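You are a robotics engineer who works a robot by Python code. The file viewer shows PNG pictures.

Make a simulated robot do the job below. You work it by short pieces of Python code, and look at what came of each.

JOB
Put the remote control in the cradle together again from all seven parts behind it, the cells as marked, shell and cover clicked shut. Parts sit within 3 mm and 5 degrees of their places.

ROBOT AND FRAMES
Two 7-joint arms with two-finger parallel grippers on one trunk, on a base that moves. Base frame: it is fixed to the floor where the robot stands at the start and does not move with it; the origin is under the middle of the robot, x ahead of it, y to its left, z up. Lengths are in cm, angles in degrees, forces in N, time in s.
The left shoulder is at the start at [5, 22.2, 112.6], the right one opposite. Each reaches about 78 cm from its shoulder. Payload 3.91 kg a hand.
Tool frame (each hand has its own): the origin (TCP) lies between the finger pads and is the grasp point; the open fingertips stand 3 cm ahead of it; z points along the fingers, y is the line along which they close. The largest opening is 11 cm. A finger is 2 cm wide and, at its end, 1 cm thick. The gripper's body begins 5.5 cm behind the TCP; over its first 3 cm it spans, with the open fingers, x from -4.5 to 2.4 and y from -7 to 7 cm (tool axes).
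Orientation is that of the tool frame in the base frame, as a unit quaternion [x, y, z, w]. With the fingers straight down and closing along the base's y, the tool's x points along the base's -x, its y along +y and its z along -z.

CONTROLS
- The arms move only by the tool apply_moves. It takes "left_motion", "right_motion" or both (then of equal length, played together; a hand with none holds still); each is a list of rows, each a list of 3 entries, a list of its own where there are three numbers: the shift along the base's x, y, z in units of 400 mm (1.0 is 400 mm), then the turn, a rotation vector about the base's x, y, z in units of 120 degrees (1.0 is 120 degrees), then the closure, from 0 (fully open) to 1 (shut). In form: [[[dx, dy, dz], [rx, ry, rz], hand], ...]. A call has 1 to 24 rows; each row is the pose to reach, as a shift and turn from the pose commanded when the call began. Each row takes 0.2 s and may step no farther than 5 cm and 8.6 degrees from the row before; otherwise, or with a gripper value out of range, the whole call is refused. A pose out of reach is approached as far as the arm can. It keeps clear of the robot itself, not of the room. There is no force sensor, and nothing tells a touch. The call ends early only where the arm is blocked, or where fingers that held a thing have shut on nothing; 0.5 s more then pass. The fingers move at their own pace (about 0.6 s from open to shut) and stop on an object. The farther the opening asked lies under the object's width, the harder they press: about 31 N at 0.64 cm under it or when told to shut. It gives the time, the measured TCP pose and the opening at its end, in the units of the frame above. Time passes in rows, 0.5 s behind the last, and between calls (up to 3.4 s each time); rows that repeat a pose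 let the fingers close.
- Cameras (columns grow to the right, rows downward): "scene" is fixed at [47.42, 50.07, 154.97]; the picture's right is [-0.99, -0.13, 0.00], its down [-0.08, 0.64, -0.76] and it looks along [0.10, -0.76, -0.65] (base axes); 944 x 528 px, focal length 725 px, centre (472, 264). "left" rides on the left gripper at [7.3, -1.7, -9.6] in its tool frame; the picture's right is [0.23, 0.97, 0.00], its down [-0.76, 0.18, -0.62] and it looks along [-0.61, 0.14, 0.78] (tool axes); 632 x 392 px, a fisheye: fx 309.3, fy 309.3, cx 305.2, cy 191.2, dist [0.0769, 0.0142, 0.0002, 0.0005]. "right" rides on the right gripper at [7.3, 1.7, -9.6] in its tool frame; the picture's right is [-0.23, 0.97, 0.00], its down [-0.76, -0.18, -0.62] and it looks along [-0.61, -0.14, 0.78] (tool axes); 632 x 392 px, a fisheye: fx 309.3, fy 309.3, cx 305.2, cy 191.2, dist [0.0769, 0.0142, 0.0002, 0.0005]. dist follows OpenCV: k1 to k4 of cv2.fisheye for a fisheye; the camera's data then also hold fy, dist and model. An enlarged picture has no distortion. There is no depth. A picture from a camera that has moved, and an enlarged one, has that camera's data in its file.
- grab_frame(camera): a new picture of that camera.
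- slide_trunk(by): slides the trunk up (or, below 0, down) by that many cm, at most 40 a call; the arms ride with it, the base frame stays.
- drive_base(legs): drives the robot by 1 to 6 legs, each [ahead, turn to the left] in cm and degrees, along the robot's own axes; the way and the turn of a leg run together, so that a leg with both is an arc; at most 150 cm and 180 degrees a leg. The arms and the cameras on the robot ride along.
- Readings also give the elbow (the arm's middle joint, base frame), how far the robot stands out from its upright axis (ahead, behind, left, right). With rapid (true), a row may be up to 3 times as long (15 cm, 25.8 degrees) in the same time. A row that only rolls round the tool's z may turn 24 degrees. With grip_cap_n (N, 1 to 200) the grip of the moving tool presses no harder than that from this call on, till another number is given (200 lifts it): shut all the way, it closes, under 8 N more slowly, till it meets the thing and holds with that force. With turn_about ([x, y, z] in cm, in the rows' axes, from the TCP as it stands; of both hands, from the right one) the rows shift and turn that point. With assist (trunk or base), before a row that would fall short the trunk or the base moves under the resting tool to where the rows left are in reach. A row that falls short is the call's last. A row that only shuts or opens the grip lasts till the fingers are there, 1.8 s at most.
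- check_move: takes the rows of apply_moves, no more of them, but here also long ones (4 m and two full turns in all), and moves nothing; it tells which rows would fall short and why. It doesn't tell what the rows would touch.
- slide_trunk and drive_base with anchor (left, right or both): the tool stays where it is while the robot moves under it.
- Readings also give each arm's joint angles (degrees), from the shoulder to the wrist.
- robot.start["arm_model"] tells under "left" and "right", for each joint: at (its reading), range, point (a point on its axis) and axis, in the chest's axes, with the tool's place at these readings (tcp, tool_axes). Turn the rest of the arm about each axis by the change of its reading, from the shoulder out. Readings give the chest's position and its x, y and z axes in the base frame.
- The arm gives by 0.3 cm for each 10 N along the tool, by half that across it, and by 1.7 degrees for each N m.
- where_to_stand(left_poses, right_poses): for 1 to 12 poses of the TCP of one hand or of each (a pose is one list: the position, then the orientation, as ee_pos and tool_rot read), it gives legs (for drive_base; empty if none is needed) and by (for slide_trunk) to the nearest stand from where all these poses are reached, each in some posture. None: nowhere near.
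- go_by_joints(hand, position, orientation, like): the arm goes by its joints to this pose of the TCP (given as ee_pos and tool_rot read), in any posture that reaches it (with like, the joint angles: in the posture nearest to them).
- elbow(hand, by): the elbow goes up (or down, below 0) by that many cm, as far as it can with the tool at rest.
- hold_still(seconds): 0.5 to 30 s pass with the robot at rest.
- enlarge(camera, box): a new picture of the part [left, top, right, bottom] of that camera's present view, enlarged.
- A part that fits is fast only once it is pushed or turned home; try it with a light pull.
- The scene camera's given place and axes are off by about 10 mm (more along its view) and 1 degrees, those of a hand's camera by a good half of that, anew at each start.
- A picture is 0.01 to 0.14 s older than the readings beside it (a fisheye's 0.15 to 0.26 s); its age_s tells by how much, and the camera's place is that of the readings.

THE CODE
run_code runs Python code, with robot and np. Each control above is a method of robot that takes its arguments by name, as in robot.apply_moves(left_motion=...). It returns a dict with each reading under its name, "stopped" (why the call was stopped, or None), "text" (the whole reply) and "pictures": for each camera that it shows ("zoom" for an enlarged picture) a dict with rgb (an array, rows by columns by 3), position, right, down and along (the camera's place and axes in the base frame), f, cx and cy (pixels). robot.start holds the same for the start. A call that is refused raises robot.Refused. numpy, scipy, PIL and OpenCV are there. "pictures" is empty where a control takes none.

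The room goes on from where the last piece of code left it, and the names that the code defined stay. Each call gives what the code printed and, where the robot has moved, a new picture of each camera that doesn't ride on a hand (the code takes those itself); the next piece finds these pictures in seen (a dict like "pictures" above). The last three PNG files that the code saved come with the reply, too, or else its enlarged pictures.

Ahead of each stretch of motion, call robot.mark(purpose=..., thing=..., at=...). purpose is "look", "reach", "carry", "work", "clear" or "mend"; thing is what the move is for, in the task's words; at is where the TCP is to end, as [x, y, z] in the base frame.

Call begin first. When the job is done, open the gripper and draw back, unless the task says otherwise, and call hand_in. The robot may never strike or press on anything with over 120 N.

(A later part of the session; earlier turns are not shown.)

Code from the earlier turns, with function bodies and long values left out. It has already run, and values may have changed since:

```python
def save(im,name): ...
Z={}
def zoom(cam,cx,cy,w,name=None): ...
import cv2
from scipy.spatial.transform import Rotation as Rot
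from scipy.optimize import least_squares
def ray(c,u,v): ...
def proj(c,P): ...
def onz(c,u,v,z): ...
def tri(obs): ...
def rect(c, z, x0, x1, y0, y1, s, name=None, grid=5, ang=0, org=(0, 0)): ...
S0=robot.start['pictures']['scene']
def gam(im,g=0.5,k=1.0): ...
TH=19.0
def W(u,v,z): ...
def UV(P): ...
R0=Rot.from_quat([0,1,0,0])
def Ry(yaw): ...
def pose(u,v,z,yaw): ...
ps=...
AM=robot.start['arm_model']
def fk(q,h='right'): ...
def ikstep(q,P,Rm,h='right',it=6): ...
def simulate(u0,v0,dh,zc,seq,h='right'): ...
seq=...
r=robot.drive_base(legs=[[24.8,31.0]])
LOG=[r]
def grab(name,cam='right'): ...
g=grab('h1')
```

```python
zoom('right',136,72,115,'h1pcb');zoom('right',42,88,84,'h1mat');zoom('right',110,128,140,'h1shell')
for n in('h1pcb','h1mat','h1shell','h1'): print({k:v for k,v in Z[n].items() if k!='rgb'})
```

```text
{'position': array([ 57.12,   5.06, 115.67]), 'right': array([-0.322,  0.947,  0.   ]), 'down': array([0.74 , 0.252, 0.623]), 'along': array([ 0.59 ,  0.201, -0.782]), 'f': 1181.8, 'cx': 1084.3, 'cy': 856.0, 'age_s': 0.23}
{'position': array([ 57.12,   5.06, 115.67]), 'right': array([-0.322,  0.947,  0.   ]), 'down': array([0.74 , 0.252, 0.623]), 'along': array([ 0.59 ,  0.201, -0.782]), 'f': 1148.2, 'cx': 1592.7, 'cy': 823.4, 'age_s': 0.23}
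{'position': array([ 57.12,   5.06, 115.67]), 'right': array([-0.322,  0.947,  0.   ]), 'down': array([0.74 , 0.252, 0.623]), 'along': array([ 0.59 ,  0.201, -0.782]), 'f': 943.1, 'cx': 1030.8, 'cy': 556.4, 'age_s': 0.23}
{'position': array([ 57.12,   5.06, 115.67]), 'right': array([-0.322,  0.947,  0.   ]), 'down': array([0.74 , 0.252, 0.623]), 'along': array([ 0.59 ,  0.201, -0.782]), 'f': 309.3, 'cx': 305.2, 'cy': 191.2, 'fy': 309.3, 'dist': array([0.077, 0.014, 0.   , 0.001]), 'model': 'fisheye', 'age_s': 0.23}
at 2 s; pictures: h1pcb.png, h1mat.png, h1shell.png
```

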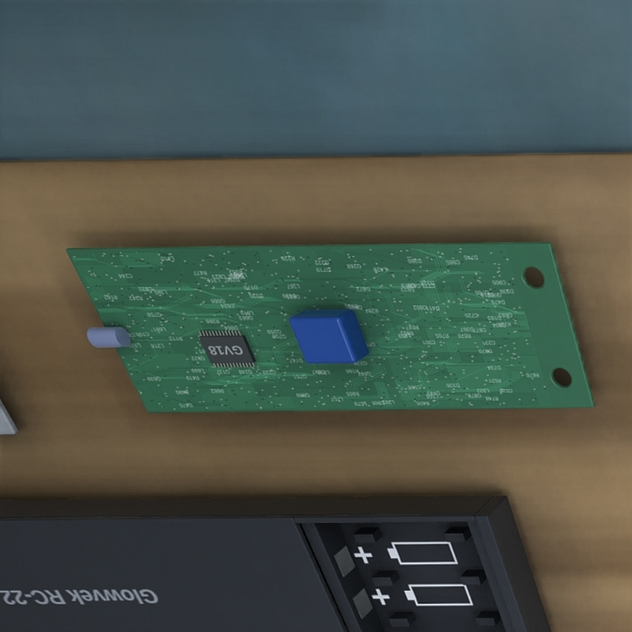

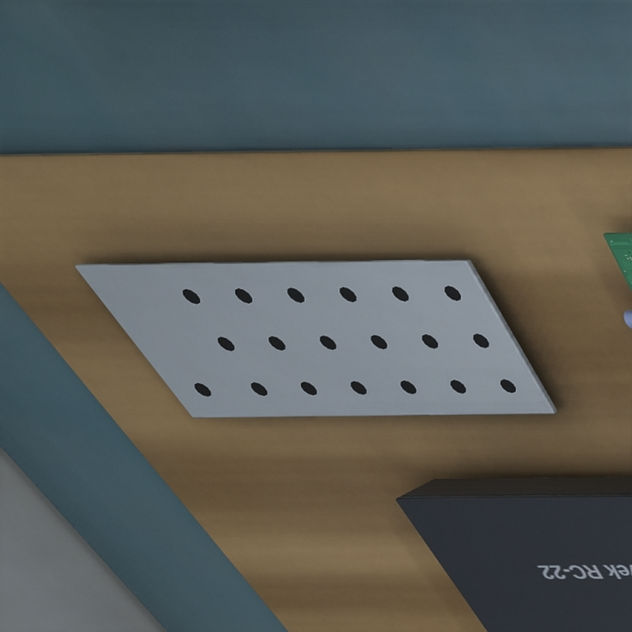

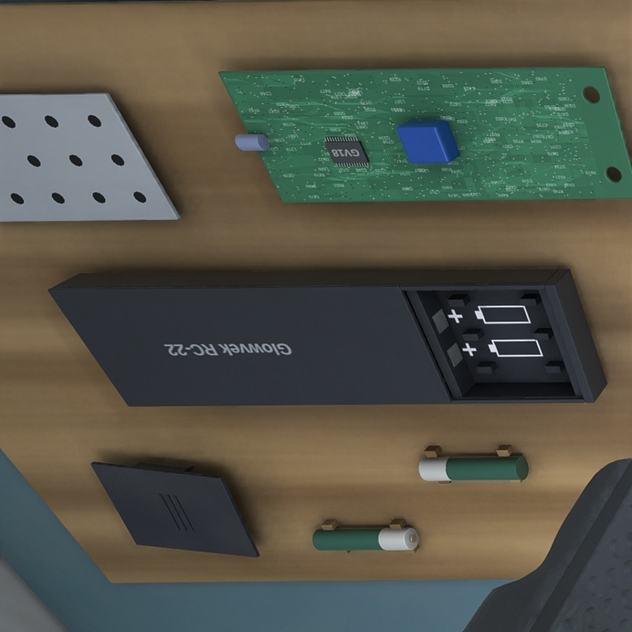

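```python
zoom('right',68,178,56,'h1cov');zoom('right',124,175,70,'h1cell');zoom('right',148,125,60,'h1comp')
for n in('h1cov','h1comp'): save(gam(Z[n]['rgb'],.7,1.6),n+'.png')
```

```text
at 2 s; pictures: h1cell.png, h1cov.png, h1comp.png
```

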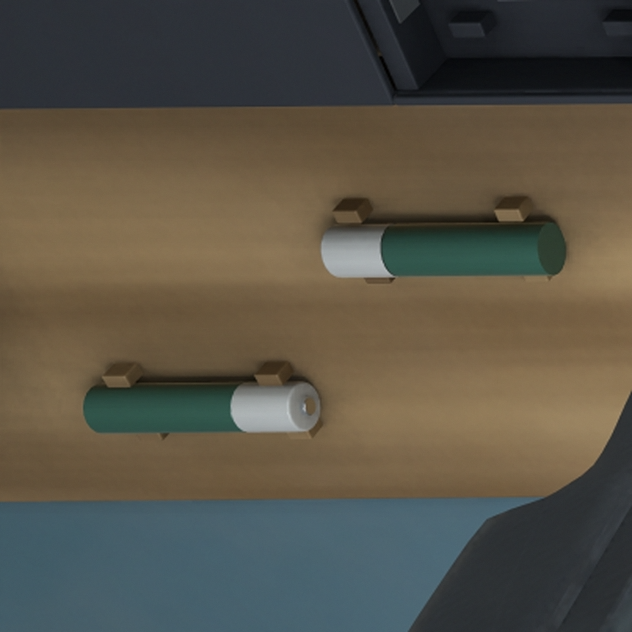

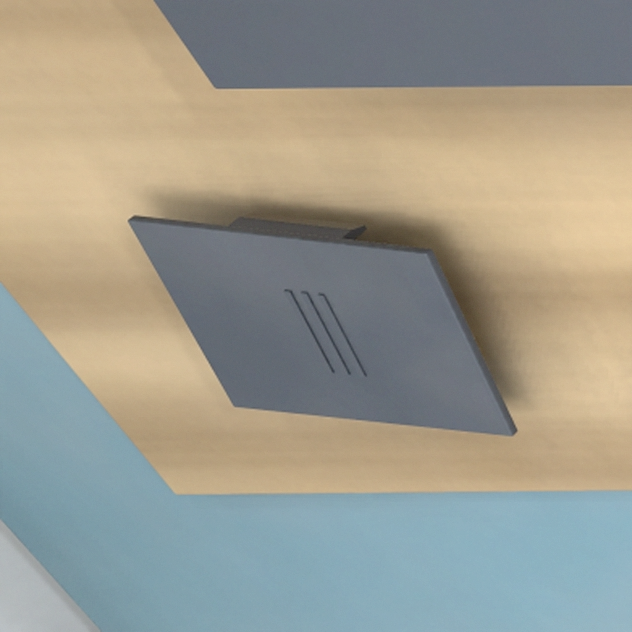

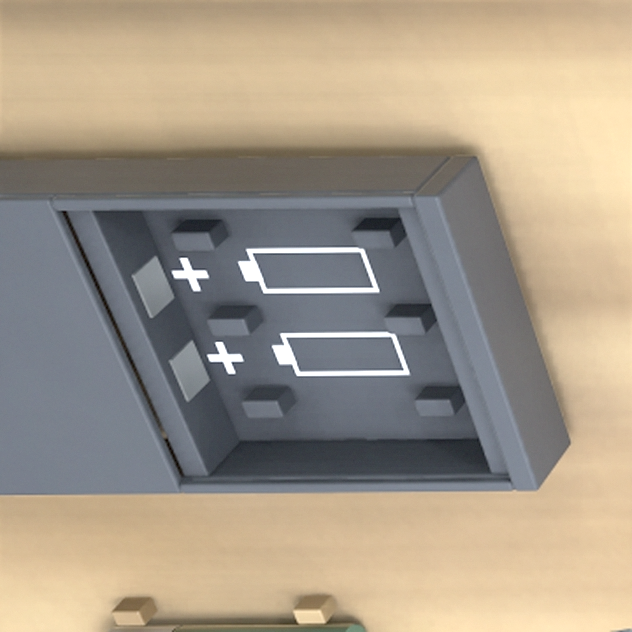

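```python
OBS={}   # point -> list of (pic,u,v)
VIEW={}  # pic -> 'S' or hand view id
HP={}    # hand view id -> (pos,Rot,sig_pos,sig_deg)
def add(pic,view,**pts):
    VIEW[pic]=view
    for k,(u,v) in pts.items():
        OBS[k]=[o for o in OBS.get(k,[]) if o[0]!=pic]+[(pic,u,v)]
def blob(pic,u,v,r=14,dark=True):
    g=Z[pic]['rgb'].astype(float).mean(2)
    for _ in range(2):
        x0,y0=max(int(round(u))-r,0),max(int(round(v))-r,0);w=g[y0:y0+2*r+1,x0:x0+2*r+1]
        if not dark:w=-w
        lo,hi=np.percentile(w,3),np.percentile(w,80);m=np.clip(((lo+hi)/2-w)/(hi-lo)*3+.5,0,1)
        Y,X=np.indices(w.shape);u,v=x0+(m*X).sum()/m.sum(),y0+(m*Y).sum()/m.sum()
    return u+.5,v+.5
def orth(M):
    U,_,Vt=np.linalg.svd(M);return U@Vt
def camR(c): return orth(np.c_[c['right'],c['down'],c['along']])
Rh=Rot.from_quat(r['right_tool_rot']).as_matrix()
print(Rh.T@camR(Z['h1']),Rh.T@(Z['h1']['position']-np.array(r['right_ee_pos'])))
Rs=Rot.from_quat(robot.start['right_tool_rot']).as_matrix()
print(Rs.T@camR(Z['r1']),Rs.T@(Z['r1']['position']-np.array(robot.start['right_ee_pos'])))
Rl=Rot.from_quat(robot.start['left_tool_rot']).as_matrix()
print(Rl.T@camR(Z['l1']),Rl.T@(Z['l1']['position']-np.array(robot.start['left_ee_pos'])))
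def fkw(r):
    p,R,_=fk(r['right_joint angles']);C=np.array(r['chest axes']).T
    return C@p+np.array(r['chest position']),Rot.from_matrix(orth(C@R))
print(fkw(r)[0],fkw(r)[1].as_quat(),r['right_ee_pos'],r['right_tool_rot'])
print(g.keys())
```

```text
[[-0.228 -0.761 -0.607]
 [ 0.974 -0.178 -0.142]
 [-0.    -0.623  0.782]] [ 7.37   1.731 -9.43 ]
[[-0.227 -0.764 -0.604]
 [ 0.974 -0.177 -0.143]
 [ 0.002 -0.621  0.784]] [ 7.26  1.7  -9.49]
[[ 0.229 -0.763 -0.605]
 [ 0.973  0.178  0.143]
 [-0.002 -0.622  0.783]] [ 7.261 -1.809 -9.641]
[ 64.234   7.48  106.177] [-0.275  0.961  0.    -0.   ] [64.29, 7.49, 106.24] [-0.275, 0.961, 0.0, 0.0]
dict_keys(['stopped', 'text', 'taken', 'pictures'])
at 2 s; pictures: none, as the robot has not moved
```

```python
MR=orth(np.array([[-0.2278,-0.7615,-0.6065],[0.9737,-0.178,-0.142],[0,-0.623,0.782]]));MT=np.array([7.3,1.71,-9.57])
def handpose(r,c):
    # mean of the TCP reading and of what the camera's data imply
    R1=Rot.from_quat(r['right_tool_rot']);p1=np.array(r['right_ee_pos'])
    R2=Rot.from_matrix(camR(c)@MR.T);p2=np.array(c['position'])-R2.apply(MT)
    return (p1+p2)/2,Rot.concatenate([R1,R2]).mean()
HP['v0']=(*handpose(robot.start,Z['r1']),.2,.2);HP['v1']=(*handpose(r,Z['h1']),.07,.1)
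add('mat','S',m_fn=(494,73),m_nn=(676,49),m_np=(712,374),m_fp=(514,401),s_fn=(173,241),s_nn=(401,211))
add('h1mat','v1',m_nn=(75,266),m_np=(468,261),m_fp=(554,413),m_fn=(193,417),s_nn=(397,498))
for k,a,b in[('d0f',(530,94),(203,389)),('d1f',(534,142),(259,389)),('d1n',(648,127),(191,296)),('d6f',(550,367),(508,386)),('d6n',(670,350),(453,293)),('d3m',(598,221),(328,343))]:
    add('mat','S',**{k:blob('mat',*a)});add('h1mat','v1',**{k:blob('h1mat',*b)})
print(OBS['d0f'],OBS['d6n'])
add('pcb','S',p_fn=(369,71),p_nn=(549,44),p_np=(598,466),p_fp=(400,499),ph_f=(435.5,469),ph_n=(556.5,449))
add('h1pcb','v1',p_nn=(66,249),p_np=(549,243),p_fp=(593,406),p_fn=(148,412),ph_n=(533.5,277),ph_f=(562,377))
add('shell2','S',s_fp=(260,450),s_np=(668,391),s_fc=(265,104),s_nc=(655,46),plus_f=(418,196),plus_n=(531,179),mk_f=(393,370),mk_n=(567,344))
add('h1comp','v1',s_np=(436,197),s_fp=(537,490),s_nc=(50,199),s_fc=(180,492),plus_f=(225,358),plus_n=(190,274),mk_f=(408,373),mk_n=(361,249))
add('cover2','S',c_fn=(319,97),c_nn=(724,84),c_np=(633,410),c_fp=(212,423))
add('h1cov','v1',c_nn=(129,220),c_np=(428,253),c_fp=(513,436),c_fn=(234,406),s_fn=(216,88),b_fn=(176,494))
add('cover','S',b_fn=(229,35),cell2p=(301,485))
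add('h1cell','v1',cell2p=(311,406),cell1m=(552,249))
add('shell_b','S',cell1m=(76,311),s_npb=(626,459),s_fpb=(319,505))
add('h1comp','v1',s_npb=(477,157),s_fpb=(571,443))
add('a','S',b_np=(588,440),b_nn=(538,58));add('h1','v1',b_np=(343/1.6,41/1.6))
add('cr_top','S',scr_n=(428,91),h0f=(395,238),h1f=(408,297));add('cr_bot','S',scr_p=(527,478),h6f=(362,27))
add('r1','v0',scr_n=(61,409),scr_p=(530,207),h0f=(163,403),h1f=(193,390),h6f=(334,331))
GROUPS=[['m_fn','m_nn','m_np','m_fp','d0f','d1f','d1n','d6f','d6n','d3m'],['p_fn','p_nn','p_np','p_fp','ph_f','ph_n'],['s_fn','s_nn','s_fp','s_np','s_fc','s_nc'],['plus_f','plus_n','mk_f','mk_n'],['c_fn','c_nn','c_np','c_fp'],['b_fn','b_np','b_nn'],['scr_n','scr_p'],['h0f','h1f','h6f'],['s_npb','s_fpb'],['cell1m','cell2p']]
CAL=dict(S=np.zeros(6),M=np.zeros(6));DV={};PT={}
TOOLOBS=[]  # (pic,u,v,hand view,point in tool frame,sigma px)
def hp(v,dv=None):
    d=(DV if dv is None else dv).get(v,np.zeros(6));p,R=HP[v][:2]
    return p+d[:3],Rot.from_rotvec(np.radians(d[3:])).as_matrix()@R.as_matrix()
def camx(v,cal=None,dv=None):
    cal=cal or CAL
    if v=='S': return S0['position']+cal['S'][:3],Rot.from_rotvec(np.radians(cal['S'][3:])).as_matrix()@camR(S0)
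    p,R=hp(v,dv);return p+R@(MT+cal['M'][:3]),R@Rot.from_rotvec(np.radians(cal['M'][3:])).as_matrix()@MR
def C(pic,ex=None):
    c=dict(Z[pic]);p,R=ex if ex is not None else camx(VIEW[pic]);c.update(position=p,right=R[:,0],down=R[:,1],along=R[:,2]);return c
EXTRA=[]
def BA(verbose=True):
    global COV
    names=list(OBS);views=list(HP)
    for k in names:
        if k not in PT:
            o=OBS[k]
            PT[k]=tri([(C(p),u,v) for p,u,v in o])[0] if len({VIEW[x[0]] for x in o})>1 else onz(C(o[0][0]),o[0][1],o[0][2],80)
    x0=np.r_[CAL['S'],CAL['M'],np.concatenate([DV.get(v,np.zeros(6)) for v in views]),np.concatenate([PT[k] for k in names])]
    by={}
    for i,k in enumerate(names):
        for p,u,v in OBS[k]: by.setdefault(p,[]).append((i,u,v))
    by={p:np.array(a) for p,a in by.items()};nv=len(views)
    def un(x): return dict(S=x[:6],M=x[6:12]),{v:x[12+6*i:18+6*i] for i,v in enumerate(views)},x[12+6*nv:].reshape(-1,3)
    def f(x,rep=False):
        cal,dv,P=un(x);res=[cal['S']/[1.2,1.2,1.2,.8,.8,.8],cal['M']/[.5,.5,.5,.5,.5,.5]]
        ex={v:camx(v,cal,dv) for v in views+['S']}
        for v in views: res.append(dv[v]/np.repeat(HP[v][2:],3))
        for p,a in by.items():
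            e=proj(C(p,ex[VIEW[p]]),P[a[:,0].astype(int)])-a[:,1:];res.append(e.ravel()/1.2)
            if rep:
                for i,ee in zip(a[:,0],e):
                    if np.hypot(*ee)>2.5: print('resid',p,names[int(i)],ee)
        for G in GROUPS:
            z=P[[names.index(k) for k in G if k in OBS],2];res.append((z-z.mean())/.01)
        for fn in EXTRA: res.append(np.ravel(fn(cal,dv,ex,dict(zip(names,P)))))
        return np.concatenate(res)
    s=least_squares(f,x0,loss='soft_l1',f_scale=2)
    cal,dv,P=un(s.x);CAL.update(cal);DV.update(dv);PT.update(zip(names,P));f(s.x,True)
    COV=np.linalg.pinv(s.jac.T@s.jac);sd=np.sqrt(np.diag(COV))
    print('cost',round(s.cost,1),'n',len(s.fun)-len(x0),'\nS',cal['S'],sd[:6],'\nM',cal['M'],sd[6:12],'\npt sd',sd[12+6*nv:15+6*nv])
    for v in views: print(v,dv[v])
    if verbose:
        for k in names: print(k,UV(PT[k]))
BA()
```

```text
[('mat', np.float64(530.6166414571122), np.float64(94.80424780991996)), ('h1mat', np.float64(202.85104137254112), np.float64(389.81493956139997))] [('mat', np.float64(669.9334556126192), np.float64(350.3380719002201)), ('h1mat', np.float64(452.797769105005), np.float64(293.391039502136))]
cost 12.1 n 82 
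S [-0.208  0.688  0.675 -0.506 -0.402  0.335] [0.583 0.499 0.774 0.236 0.265 0.384] 
M [-0.055  0.078  0.113 -0.004 -0.459  0.344] [0.445 0.474 0.479 0.23  0.25  0.389] 
pt sd [0.796 0.857 0.783]
v0 [ 0.062 -0.008 -0.016 -0.03  -0.022  0.015]
v1 [-0.007 -0.001 -0.     0.012 -0.006 -0.017]
m_fn [ 67.784 -56.792  80.252]
m_nn [ 63.497 -56.803  80.251]
m_np [ 63.481 -45.6    80.252]
m_fp [ 67.79  -45.648  80.251]
s_fn [ 74.96  -50.983  81.49 ]
s_nn [ 69.926 -50.941  81.489]
d0f [ 66.967 -55.843  80.251]
d1f [ 66.966 -54.128  80.251]
d1n [ 64.337 -54.131  80.251]
d6f [ 66.963 -46.554  80.251]
d6n [ 64.332 -46.558  80.251]
d3m [ 65.65  -51.1    80.251]
p_fn [ 67.051 -41.011  80.71 ]
p_nn [ 62.744 -41.026  80.71 ]
p_np [ 62.735 -28.061  80.71 ]
p_fp [ 67.027 -28.039  80.71 ]
ph_f [ 66.214 -28.703  80.71 ]
ph_n [ 63.577 -28.72   80.71 ]
s_fp [ 74.997 -31.804  81.49 ]
s_np [ 69.962 -31.778  81.488]
s_fc [ 74.989 -37.673  81.487]
s_nc [ 69.949 -37.652  81.49 ]
plus_f [ 73.254 -36.901  80.13 ]
plus_n [ 71.786 -36.899  80.129]
mk_f [ 73.575 -33.987  80.127]
mk_n [ 71.38  -33.987  80.128]
c_fn [ 82.764 -55.974  80.71 ]
c_nn [ 78.237 -55.249  80.711]
c_np [ 79.054 -49.97   80.712]
c_fp [ 83.591 -50.703  80.711]
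b_fn [ 86.091 -60.17   79.512]
cell2p [ 83.068 -43.337  80.079]
cell1m [ 79.119 -36.786  80.08 ]
s_npb [ 69.97  -31.763  79.951]
s_fpb [ 74.995 -31.781  79.951]
b_np [ 60.901 -23.918  79.512]
b_nn [ 60.786 -60.148  79.512]
scr_n [ 53.285 -54.412  79.82 ]
h0f [ 54.61  -49.15   80.785]
h1f [ 54.588 -47.439  80.785]
scr_p [ 53.266 -29.75   79.82 ]
h6f [ 54.59  -39.861  80.785]
at 2 s; pictures: none, as the robot has not moved
```

```python
zoom('scene',227,433,60,'win2');VIEW['win2']='S'
zoom('right',180,185,80,'f1a');zoom('right',435,135,80,'f1b');VIEW['f1a']=VIEW['f1b']='v1'
def draw(pic,lines,name,g=None,col=(255,255,0),sc=1):
    c=C(pic);im=np.ascontiguousarray(Z[pic]['rgb'] if g is None else gam(Z[pic]['rgb'],*g)).copy()
    if sc!=1: im=cv2.resize(im,None,fx=sc,fy=sc,interpolation=cv2.INTER_CUBIC)
    for L in lines:
        uv=proj(c,np.array(L))*sc-.5
        if len(uv)==1: cv2.drawMarker(im,tuple(int(round(x)) for x in uv[0]),col,cv2.MARKER_CROSS,9,1)
        else: cv2.polylines(im,[np.round(uv*16).astype(np.int32)],False,col,1,cv2.LINE_AA,4)
    save(im,name+'.png');return im
def fing(v,op):
    p,R=hp(v);L=[]
    for s in(1,-1):
        y=s*op/2
        L.append([p+R@np.array(a) for a in[(1,y,0),(1,y,3),(-1,y,3),(-1,y,0)]])
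        L.append([p+R@np.array(a) for a in[(1,y,3),(1,y+s,3),(1,y+s,0)]])
    return L
draw('f1a',fing('v1',11),'f1a');draw('f1b',fing('v1',11),'f1b')
```

```text
at 2 s; pictures: win2.png, f1a.png, f1b.png
```

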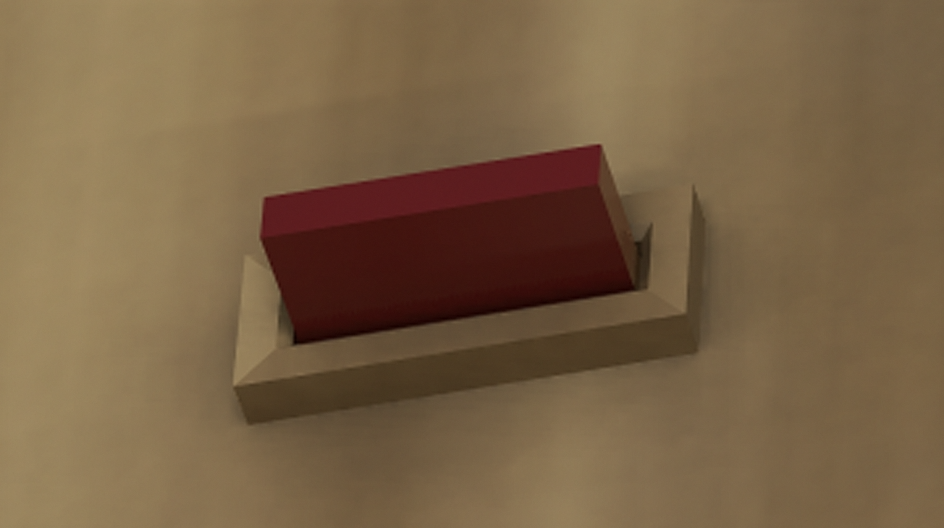

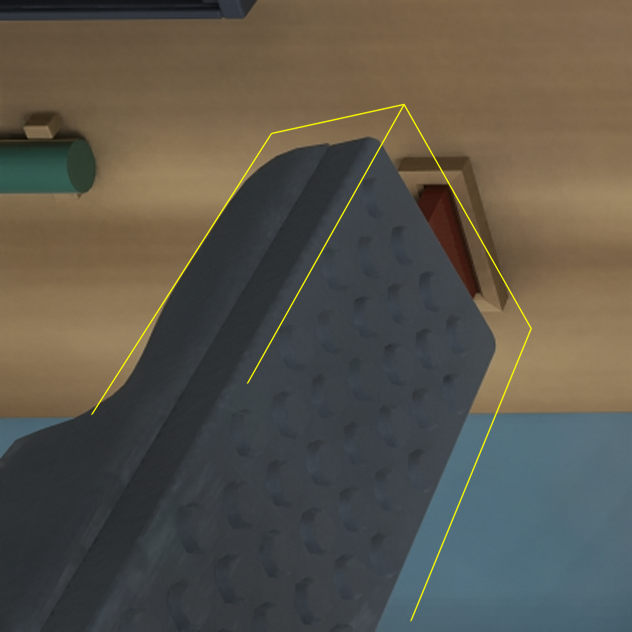

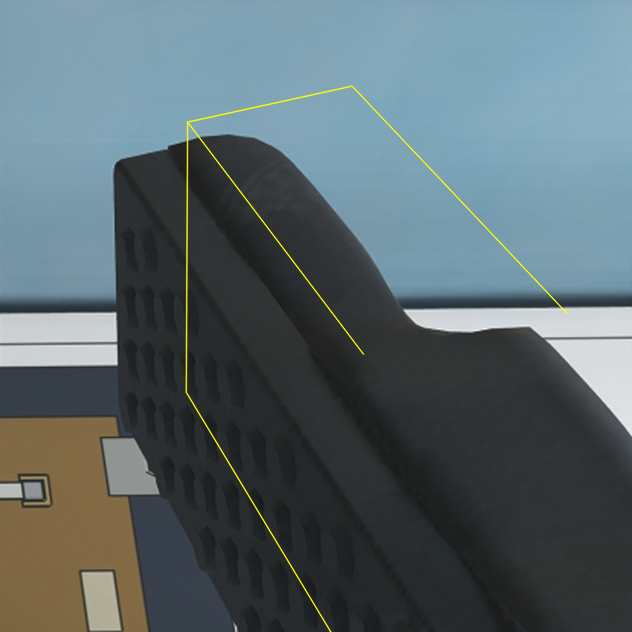

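```python
save(gam(Z['f1a']['rgb'],1,2.8),'f1a.png');save(gam(Z['f1b']['rgb'],1,3.2),'f1b.png')
zoom('scene',365,400,150,'sf1');VIEW['sf1']='S';VIEW['grip']='S'
draw('sf1',fing('v1',11),'sf1',g=(.8,1.3))
```

```text
at 2 s; pictures: f1a.png, f1b.png, sf1.png
```

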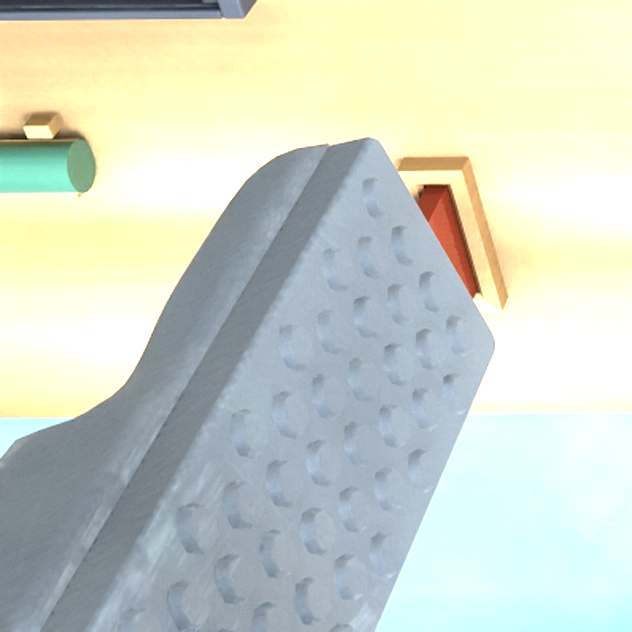

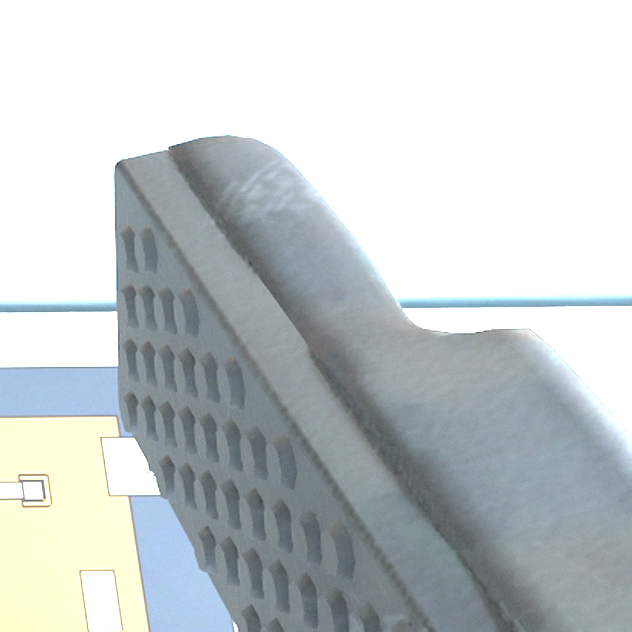

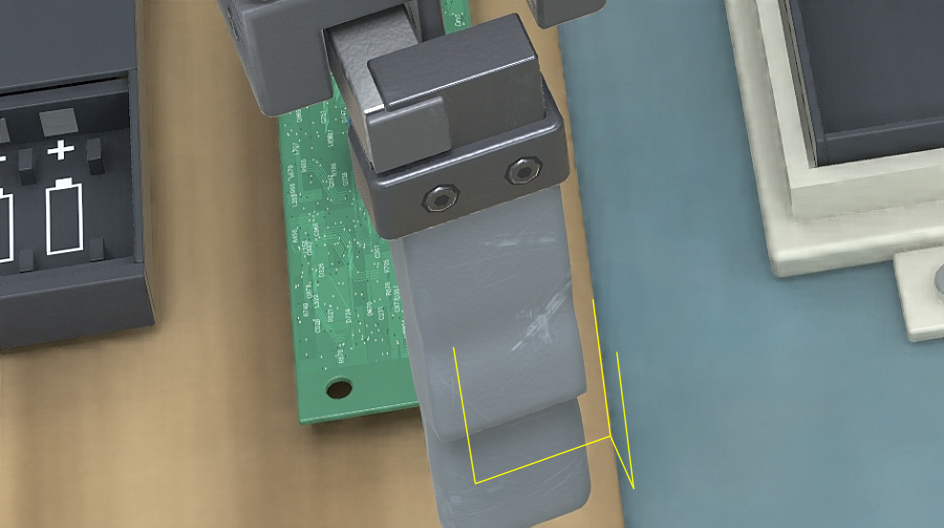

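```python
XP=dict(w=(1.0,.05),sa=(.55,.2),sy=(1.8,1.),sz=(-4,1.),tip=(3.0,.02));XV={k:v[0] for k,v in XP.items()}
def BA(verbose=True):
    global COV
    names=list(OBS);views=list(HP);xk=list(XP)
    for k in names:
        if k not in PT:
            o=OBS[k]
            PT[k]=tri([(C(p),u,v) for p,u,v in o])[0] if len({VIEW[x[0]] for x in o})>1 else onz(C(o[0][0]),o[0][1],o[0][2],80)
    x0=np.r_[CAL['S'],CAL['M'],np.concatenate([DV.get(v,np.zeros(6)) for v in views]),np.concatenate([PT[k] for k in names]),[XV.get(k,XP[k][0]) for k in xk]]
    by={}
    for i,k in enumerate(names):
        for p,u,v in OBS[k]: by.setdefault(p,[]).append((i,u,v))
    by={p:np.array(a) for p,a in by.items()};nv=len(views);nx=len(xk);xp=np.array([XP[k] for k in xk])
    GI=[[names.index(k) for k in G if k in OBS] for G in GROUPS]
    def un(x): return dict(S=x[:6],M=x[6:12]),{v:x[12+6*i:18+6*i] for i,v in enumerate(views)},x[12+6*nv:-nx].reshape(-1,3),dict(zip(xk,x[-nx:]))
    def f(x,rep=False):
        cal,dv,P,X=un(x);res=[cal['S']/[1.2,1.2,1.2,.8,.8,.8],cal['M']/[.5,.5,.5,.5,.5,.5],(x[-nx:]-xp[:,0])/xp[:,1]]
        ex={v:camx(v,cal,dv) for v in views+['S']}
        for v in views: res.append(dv[v]/np.repeat(HP[v][2:],3))
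        for p,a in by.items():
            e=proj(C(p,ex[VIEW[p]]),P[a[:,0].astype(int)])-a[:,1:];res.append(e.ravel()/1.2)
            if rep:
                for i,ee in zip(a[:,0],e):
                    if np.hypot(*ee)>2.5: print('resid',p,names[int(i)],ee)
        for G in GI:
            if G: z=P[G,2];res.append((z-z.mean())/.01)
        for fn in EXTRA:
            res.append(np.ravel(fn(X,dv,ex,dict(zip(names,P)))))
            if rep: print(fn.__name__,np.round(res[-1],1))
        return np.concatenate(res)
    s=least_squares(f,x0,loss='soft_l1',f_scale=2,max_nfev=25)
    cal,dv,P,X=un(s.x);CAL.update(cal);DV.update(dv);PT.update(zip(names,P));XV.update(X);f(s.x,True)
    COV=np.linalg.pinv(s.jac.T@s.jac);sd=np.sqrt(np.diag(COV))
    print('cost',round(s.cost,1),'n',len(s.fun)-len(x0),'\nS',cal['S'],sd[:6],'\nM',cal['M'],sd[6:12],'\npt sd',sd[12+6*nv:15+6*nv],{k:round(float(v),3) for k,v in X.items()})
    for v in views: print(v,dv[v])
    if verbose:
        for k in names: print(k,UV(PT[k]))
FE=[] # pic, y, kind, pixel list
FE+=[('f1a',-5.5,'tip',[(385,150.5),(489,327)]),('f1a',-5.5,1,[(360,160),(97,620)]),('f1a',-5.5,-1,[(487,368),(378,628)]),
     ('f1b',5.5,'tip',[(115,190),(118.5,395)]),('f1b',5.5,1,[(130,180),(428,625)]),('f1b',5.5,-1,[(140,452),(240,622)])]
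def linedist(c,A,B,pts):
    a,b=proj(c,np.array([A,B]));n=np.array([-(b-a)[1],(b-a)[0]]);n/=np.linalg.norm(n);return (np.array(pts)-a)@n
def x_fing(X,dv,ex,P):
    out=[]
    for pic,y,k,pts in FE:
        v=VIEW[pic];p,R=hp(v,dv);c=C(pic,ex[v])
        A,B=((1,y,X['tip']),(-1,y,X['tip'])) if k=='tip' else((k*X['w'],y,0),(k*X['w'],y,3))
        out+=list(linedist(c,p+R@np.array(A),p+R@np.array(B),pts)/(c['f']/15*(.015 if k=='tip' else .03)))
    return out
SC=[('sf1','v1',1,11,(442,198),(524,171)),('grip','v0',1,11,(403,329),(434,331))]
def x_scr(X,dv,ex,P):
    out=[]
    for pic,v,s,op,a,b in SC:
        p,R=hp(v,dv);c=C(pic,ex['S'])
        out+=list(((proj(c,[p+R@np.array([k*X['sa'],s*(op/2+X['sy']),X['sz']]) for k in(-1,1)])-[a,b])/1.5).ravel())
    return out
EXTRA[:]=[x_fing,x_scr]
add('win2','S',wh_npb=(697,352),wh_fpb=(248,423),wh_np=(687,313),wh_fp=(234,386),w_np=(599,183))
add('f1a','v1',wh_npb=(468,157),wh_fpb=(508,298),wh_np=(462,170),wh_fp=(502,310),w_np=(443,187))
del OBS['w_np']
GROUPS[5]+=['wh_npb','wh_fpb'];GROUPS.append(['wh_np','wh_fp'])
BA()
```

```text
x_fing [ 0.1  0.   0.   0.2 -0.4  0.2 -0.2  0.5  0.   0.3 -0.6  0.9]
x_scr [ 0.   0.1  0.1 -0.2  0.3  0.1 -0.2  0.1]
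cost 16.9 n 110 
S [-0.267  0.026 -0.191 -0.629 -0.435  0.09 ] [0.306 0.306 0.368 0.169 0.198 0.209] 
M [ 0.117  0.532 -0.072  0.044 -0.359  0.609] [0.044 0.055 0.039 0.134 0.2   0.21 ] 
pt sd [0.299 0.327 0.289] {'w': 0.97, 'sa': 0.547, 'sy': 0.972, 'sz': -4.058, 'tip': 3.0}
v0 [ 0.176 -0.06   0.002  0.042  0.037  0.07 ]
v1 [-0.019  0.007  0.    -0.046 -0.041 -0.049]
m_fn [ 66.979 -55.563  81.288]
m_nn [ 62.787 -55.559  81.288]
m_np [ 62.821 -44.578  81.289]
m_fp [ 67.031 -44.642  81.288]
s_fn [ 74.013 -49.884  82.507]
s_nn [ 69.095 -49.824  82.507]
d0f [ 66.185 -54.63   81.288]
d1f [ 66.19  -52.948  81.288]
d1n [ 63.621 -52.942  81.288]
d6f [ 66.22  -45.526  81.288]
d6n [ 63.649 -45.52   81.288]
d3m [ 64.917 -49.975  81.288]
p_fn [ 66.327 -40.085  81.75 ]
p_nn [ 62.12  -40.082  81.75 ]
p_np [ 62.168 -27.399  81.751]
p_fp [ 66.356 -27.396  81.751]
ph_f [ 65.56  -28.043  81.75 ]
ph_n [ 62.986 -28.048  81.75 ]
s_fp [ 74.122 -31.114  82.508]
s_np [ 69.207 -31.066  82.505]
s_fc [ 74.092 -36.854  82.505]
s_nc [ 69.172 -36.812  82.508]
plus_f [ 72.401 -36.096  81.178]
plus_n [ 70.968 -36.087  81.178]
mk_f [ 72.725 -33.246  81.176]
mk_n [ 70.582 -33.237  81.177]
c_fn [ 81.622 -54.815  81.738]
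c_nn [ 77.2   -54.087  81.74 ]
c_np [ 78.019 -48.918  81.741]
c_fp [ 82.448 -49.654  81.74 ]
b_fn [ 84.843 -58.914  80.593]
cell2p [ 81.964 -42.443  81.117]
cell1m [ 78.132 -36.016  81.118]
s_npb [ 69.216 -31.059  81.   ]
s_fpb [ 74.121 -31.098  80.999]
b_np [ 60.392 -23.336  80.594]
b_nn [ 60.127 -58.788  80.594]
scr_n [ 52.763 -53.751  80.367]
h0f [ 54.092 -48.573  81.307]
h1f [ 54.078 -46.885  81.307]
scr_p [ 52.856 -29.433  80.368]
h6f [ 54.113 -39.41   81.307]
wh_npb [ 78.376 -28.661  80.592]
wh_fpb [ 81.825 -28.677  80.595]
wh_np [ 78.354 -28.658  81.081]
wh_fp [ 81.817 -28.667  81.079]
at 2 s; pictures: none, as the robot has not moved
```

```python
def m(pic,u,v,z): return UV(onz(C(pic),u,v,z))
def mv(pic,u,v,vv):
    o,d=ray(C(pic),u,v);o,d=UV(o),UV(d);return o+d*(vv-o[1])/d[1]
def mu(pic,u,v,uu):
    o,d=ray(C(pic),u,v);o,d=UV(o),UV(d);return o+d*(uu-o[0])/d[0]
for p in[(245,255),(694,185),(647,289),(277,347),(652,222)]: print('holder',m('win2',*p,81.08))
for z in(82.2,82.3,82.4): print(z,[m('win2',*p,z) for p in[(264,198),(601,144),(599,183),(261,238)]])
print(m('win2',635,288,81.0),mv('win2',635,288,-29.06))
zoom('scene',418,290,56,'slot');VIEW['slot']='S';save(gam(Z['slot']['rgb'],.7,2.0),'slot.png')
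zoom('scene',437,380,70,'tail');VIEW['tail']='S';save(gam(Z['tail']['rgb'],.7,1.6),'tail.png')
zoom('scene',431,346,60,'pins');VIEW['pins']='S';save(gam(Z['pins']['rgb'],.7,2.2),'pins.png')
```

```text
holder [ 81.824 -29.96   81.08 ]
holder [ 78.352 -29.937  81.08 ]
holder [ 78.675 -28.966  81.08 ]
holder [ 81.513 -28.986  81.08 ]
holder [ 78.665 -29.631  81.08 ]
82.2 [array([ 81.398, -29.557,  82.2  ]), array([ 78.824, -29.557,  82.2  ]), array([ 78.821, -29.168,  82.2  ]), array([ 81.394, -29.161,  82.2  ])]
82.3 [array([ 81.37 , -29.472,  82.3  ]), array([ 78.799, -29.472,  82.3  ]), array([ 78.796, -29.084,  82.3  ]), array([ 81.366, -29.077,  82.3  ])]
82.4 [array([ 81.342, -29.387,  82.4  ]), array([ 78.774, -29.387,  82.4  ]), array([ 78.772, -29.   ,  82.4  ]), array([ 81.338, -28.993,  82.4  ])]
[ 78.788 -29.062  81.   ] [ 78.788 -29.06   81.002]
at 2 s; pictures: slot.png, tail.png, pins.png
```

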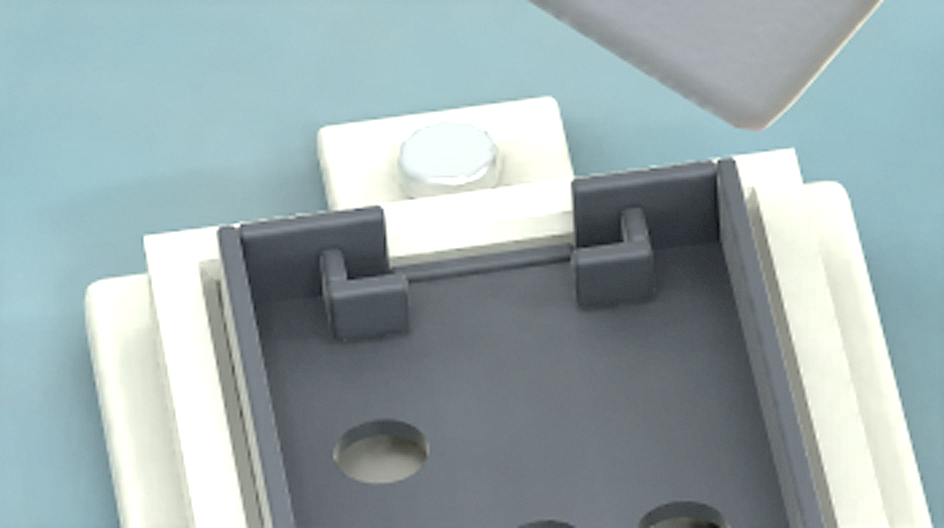

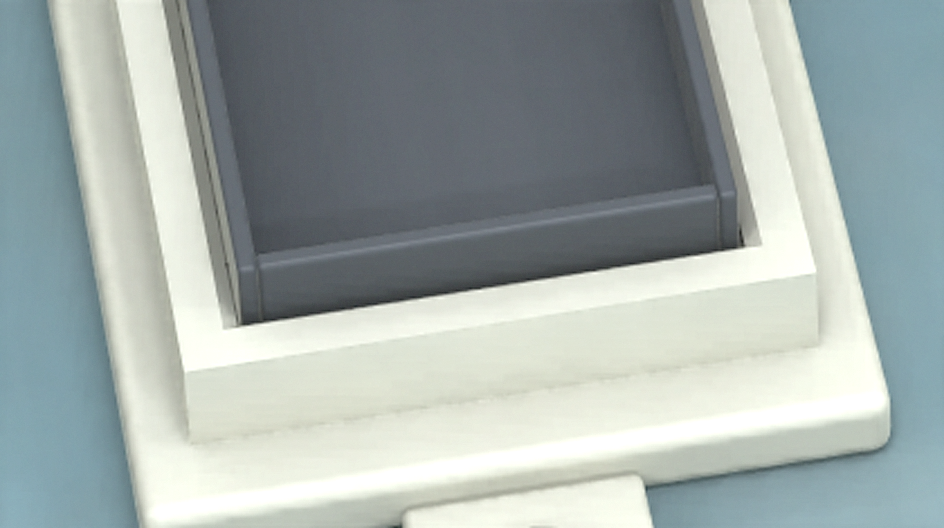

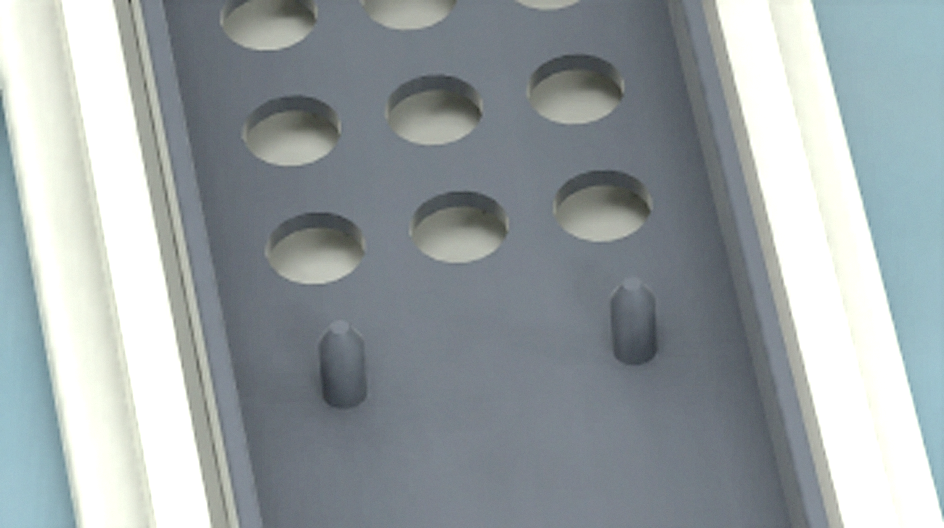

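```python
zf=81.31
print('floor pts')
for n,p in dict(wallf=(258,303),walln=(720,241),brf0=(334,341),brf1=(410,333),brn0=(580,307),brn1=(654,298),h0=(382,452),h0l=(334,453),h0r=(430,449),sill=(490,271)).items(): print(n,m('slot',*p,zf))
vw=m('slot',720,241,zf)[1];vb=m('slot',654,298,zf)[1]
print('wall top',mv('slot',715,170,vw),mv('slot',243,234,vw),mv('slot',384,216,vw),mv('slot',571,187,vw),'bracket top',mv('slot',652,248,vb),mv('slot',330,290,vb),mv('slot',407,281,vb),mv('slot',573,257,vb))
for p in[(621,212),(640,209),(321,254),(341,251)]: print(mv('slot',*p,vw))
for p in[(625,241),(347,280),(575,248),(404,273)]: print(m('slot',*p,81.99))
print('rim')
for pic,p in[('slot',(219,228)),('slot',(734,158)),('tail',(239,270)),('tail',(736,194))]: print(m(pic,*p,82.28))
print('pins',m('pins',345,392,zf),m('pins',635,348,zf),m('pins',323,392,zf),m('pins',315,248,zf),m('pins',459,227,zf),m('pins',603,206,zf))
vp=m('pins',345,392,zf)[1];print(mv('pins',340,327,vp),mv('pins',631,284,vp))
add('slot','S',f_fn=(219,228),f_nn=(734,158),h0f=(382,452),k_fn=(144,235),k_nn=(794,149));add('tail','S',f_fp=(239,270),f_np=(736,194),k_fp=(184,372),k_np=(816,272))
add('r1','v0',f_nn=(75,392),f_fn=(133,444),f_fp=(500,297),f_np=(456,224),k_np=(461,198),k_fp=(518,292),k_nn=(55,379))
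for k in('f_fn','f_nn','f_fp','f_np','k_np','k_fp','k_nn'):
    P,e=tri([(C(p),u,v) for p,u,v in OBS[k]]);print(k,UV(P),e)
o,d=ray(C('c',camx('S')),163,73);print('card top',UV(tri([(C('c',camx('S')),871,484),(C('h1'),447/1.6,210/1.6)])[0]),UV(o)+UV(d)*(-17.5-UV(o)[1])/UV(d)[1])
print('wall',[UV(onz(C('a'),*p,80)) for p in[(711,2),(80,80)]])
```

```text
floor pts
wallf [ 54.937 -50.867  81.31 ]
walln [ 50.493 -50.841  81.31 ]
brf0 [ 54.301 -50.181  81.31 ]
brf1 [ 53.58  -50.145  81.31 ]
brn0 [ 51.947 -50.179  81.31 ]
brn1 [ 51.238 -50.161  81.31 ]
h0 [ 54.07  -48.544  81.31 ]
h0l [ 54.512 -48.622  81.31 ]
h0r [ 53.623 -48.492  81.31 ]
sill [ 52.71  -50.866  81.31 ]
wall top [ 50.505 -50.841  82.213] [ 55.023 -50.841  82.223] [ 53.68  -50.841  82.206] [ 51.888 -50.841  82.248] bracket top [ 51.23  -50.161  81.943] [ 54.301 -50.161  81.974] [ 53.57  -50.161  81.954] [ 51.985 -50.161  81.967]
[ 51.426 -50.841  81.848]
[ 51.243 -50.841  81.853]
[ 54.304 -50.841  81.839]
[ 54.113 -50.841  81.842]
[ 51.471 -50.26   81.99 ]
[ 54.126 -50.251  81.99 ]
[ 51.95  -50.258  81.99 ]
[ 53.586 -50.239  81.99 ]
rim
[ 55.239 -50.908  82.28 ]
[ 50.31  -50.898  82.28 ]
[ 55.318 -32.071  82.28 ]
[ 50.388 -32.044  82.28 ]
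pins [ 54.113 -37.59   81.31 ] [ 51.525 -37.59   81.31 ] [ 54.303 -37.629  81.31 ] [ 54.115 -39.383  81.31 ] [ 52.816 -39.376  81.31 ] [ 51.513 -39.369  81.31 ]
[ 54.117 -37.59   82.133] [ 51.534 -37.59   82.122]
f_fn [ 55.21  -51.083  82.051] [0.059 0.059]
f_nn [ 50.309 -50.992  82.24 ] [0.032 0.032]
f_fp [ 55.301 -32.175  82.141] [0.016 0.016]
f_np [ 50.373 -32.105  82.199] [0.009 0.009]
k_np [ 49.71  -31.47   81.619] [0.004 0.004]
k_fp [ 55.981 -31.478  81.609] [0.001 0.001]
k_nn [ 49.632 -51.704  81.619] [0.026 0.026]
card top [ 73.928 -16.887  80.767] [ 89.157 -17.5   105.876]
wall [array([ 45.974, -63.658,  80.   ]), array([ 94.125, -64.053,  80.   ])]
at 2 s; pictures: none, as the robot has not moved
```

```python
VIEW['c']='S'
def plane(pic,a,b):
    o,d1=ray(C(pic),*a);_,d2=ray(C(pic),*b);n=np.cross(d1,d2);return o,n/np.linalg.norm(n)
o2,n2=plane('h1',(446/1.6,212/1.6),(439.5/1.6,415/1.6))
for p in[(871,484),(520,280),(163,73),(158,79)]:
    o,d=ray(C('c'),*p);print('card edge',UV(o+d*((o2-o)@n2)/(d@n2)))
p0,Rm0=hp('v0')
for p in[(714,112),(656,164),(676,68),(293,200)]:
    o,d=ray(C('grip'),*p);o=Rm0.T@(o-p0);d=Rm0.T@d
    print('cam body',[o+d*(y-o[1])/d[1] for y in(0.5,4)])
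CMD=dict(p=UV(hp('v1')[0]),R=Ry(31.92),op=11.0)
def Rt(yaw,pitch=0,roll=0):
    # yaw about z; pitch about table u; roll about table v
    return Rot.from_rotvec(W(1,0,0)*np.radians(pitch))*Rot.from_rotvec(W(0,1,0)*np.radians(roll))*Ry(TH+yaw)
def plan(wps,R=None,op=None,step=4.0,astep=8.0,nmin=2,rspan=(0,1),ospan=(0,1),blend=3.0,rv=None):
    P=[CMD['p']]+[np.array(w,float) for w in wps];pts=[P[0]]
    for i in range(1,len(P)-1):
        a,b=P[i-1]-P[i],P[i+1]-P[i];la,lb=np.linalg.norm(a),np.linalg.norm(b)
        A=P[i]+a*min(blend/la,.5);B=P[i]+b*min(blend/lb,.5)
        pts+=[(1-t)**2*A+2*t*(1-t)*P[i]+t*t*B for t in np.linspace(0,1,12)]
    pts=np.array(pts+[P[-1]]);s=np.r_[0,np.cumsum(np.linalg.norm(np.diff(pts,axis=0),axis=1))];L=s[-1]
    R=CMD['R'] if R is None else R;op=CMD['op'] if op is None else op
    if rv is None: rv=np.degrees((R*CMD['R'].inv()).as_rotvec())
    def ease(t,a=.25):
        t=np.clip(t,0,1);k=1/(1-a)
        return np.where(t<a,k*t*t/(2*a),np.where(t>1-a,1-k*(1-t)**2/(2*a),k*(t-a/2)))
    for n in range(nmin,80):
        t=np.arange(n+1)/n;e=ease(t);er=ease((t-rspan[0])/(rspan[1]-rspan[0]),.12)
        if np.diff(e).max()*L<=step and np.diff(er).max()*np.linalg.norm(rv)<=astep:break
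    eo=np.clip((t-ospan[0])/(ospan[1]-ospan[0]),0,1);rows=[]
    for i in range(1,n+1):
        p=np.array([np.interp(e[i]*L,s,pts[:,k]) for k in range(3)]) if L>1e-6 else P[0]
        rows.append([(W(*(p-P[0]))/40).tolist(),(rv*er[i]/120).tolist(),float(np.clip(1-(CMD['op']+(op-CMD['op'])*eo[i])/11,0,1))])
    return rows,dict(p=P[-1],R=R,op=op)
def report(r):
    Rm=Rot.from_quat(r['right_tool_rot'])
    print('t',r['clock'],'stopped',r['stopped'],'| uvz',UV(np.array(r['right_ee_pos'])),'cmd',CMD['p'],'rot err(uvz)',UV(np.degrees((Rm*CMD['R'].inv()).as_rotvec())),'open',r['right_opening'],'\n   elbow',UV(np.array(r['right_elbow'])),'q',r['right_joint angles'],'chest',r['chest position'],'fk',UV(fkw(r)[0]))
def play(rows,end,**kw):
    global last
    r=robot.apply_moves(right_motion=rows,**kw);CMD.update(end);LOG.append(r);last=r;report(r)
    if r['stopped']: print(r['text'])
    return r
def go(wps,cap=None,**kw):
    rows,end=plan(wps,**kw);return play(rows,end,**({} if cap is None else dict(grip_cap_n=cap)))
def grip(op,cap=None):
    return play([[[0,0,0],[0,0,0],float(1-op/11)]],dict(op=op),**({} if cap is None else dict(grip_cap_n=cap)))
def mark(purpose,thing,uvz): robot.mark(purpose=purpose,thing=thing,at=[round(float(x),1) for x in W(*uvz)])
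rows,end=plan([(78.5,-29.9,93),(80.1,-29.7,88)],R=Rt(-90),op=4.2,rspan=(0,.95))
print(len(rows),robot.check_move(right_motion=rows)['text'])
```

```text
card edge [ 73.967 -16.952  80.707]
card edge [ 82.329 -17.043  94.995]
card edge [ 88.938 -17.117 106.255]
card edge [ 89.162 -17.152 106.016]
cam body [array([ 10.038,   0.5  , -10.464]), array([  8.924,   4.   , -12.361])]
cam body [array([ 8.513,  0.5  , -8.162]), array([  7.475,   4.   , -10.174])]
cam body [array([  8.289,   0.5  , -12.154]), array([  7.262,   4.   , -13.967])]
cam body [array([-4.565,  0.5  , -5.647]), array([-4.954,  4.   , -7.783])]
16 every row is in reach
at 2 s; pictures: scene
```

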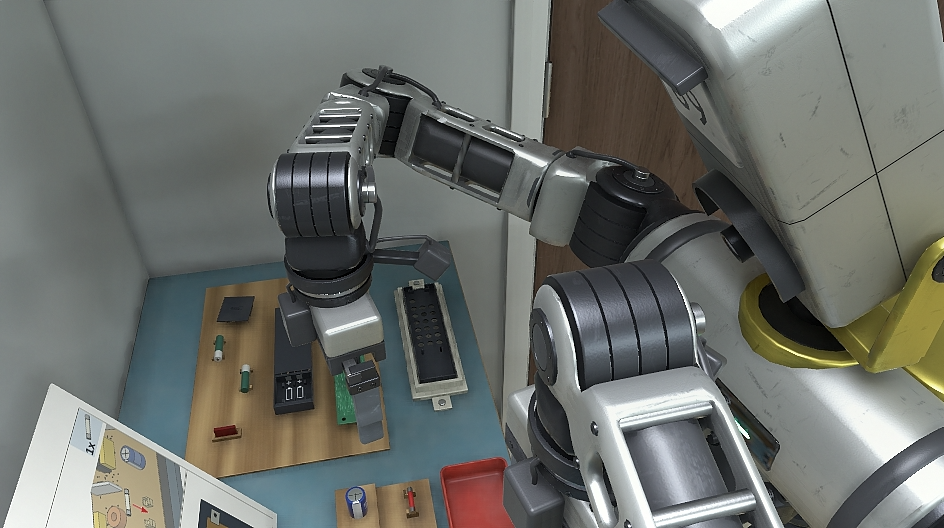

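```python
mark('reach','red window of the remote control',(80.1,-29.7,84.7))
r=play(rows,end)
def look(v,sp=.07,sa=.1,show=True):
    g=robot.grab_frame(camera='right');Z[v]=g['pictures']['right'];VIEW[v]=v;HP[v]=(*handpose(last,Z[v]),sp,sa)
    R2=Rot.from_matrix(camR(Z[v])@MR.T);print('by cam',UV(Z[v]['position']-R2.apply(MT)),UV(np.degrees((R2*CMD['R'].inv()).as_rotvec())))
    CMDS[v]=dict(CMD,r=last)
    if show: save(cv2.resize(Z[v]['rgb'],None,fx=1.6,fy=1.6,interpolation=cv2.INTER_CUBIC),v+'.png')
CMDS={};Z['S']=S0;VIEW['S']='S'
def zat(v,uvz,w,name,g=None):
    u_,v_=proj(C(v),W(*uvz))[0]
    if v=='S': zoom('scene',u_,v_,w,name)
    else:
        u_=np.clip(u_,w/2,632-w/2);v_=np.clip(v_,w/2,392-w/2)
        Z[name]=robot.enlarge(camera='right',box=[int(u_-w/2),int(v_-w/2),int(u_+w/2),int(v_+w/2)])['pictures']['zoom']
    VIEW[name]=v;save(Z[name]['rgb'] if g is None else gam(Z[name]['rgb'],*g),name+'.png')
look('v2')
zat('v2',(80.1,-29.9,83),130,'v2a',(.8,1.3));zat('v2',(72,-34,82),130,'v2b',(.8,1.3))
```

```text
t 5.8 stopped None | uvz [ 80.182 -29.692  87.86 ] cmd [ 80.1 -29.7  88. ] rot err(uvz) [-0.16   0.027  0.124] open 4.21 
   elbow [ 55.168 -43.363 110.42 ] q [82.8, 63.2, -90.8, 82.9, -92.4, 82.6, -57.2] chest [23.87, 6.78, 112.63] fk [ 80.102 -29.789  87.819]
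by cam [ 80.079 -29.798  88.02 ] [-0.147  0.039  0.043]
at 6 s; pictures: scene, v2.png, v2a.png, v2b.png
```

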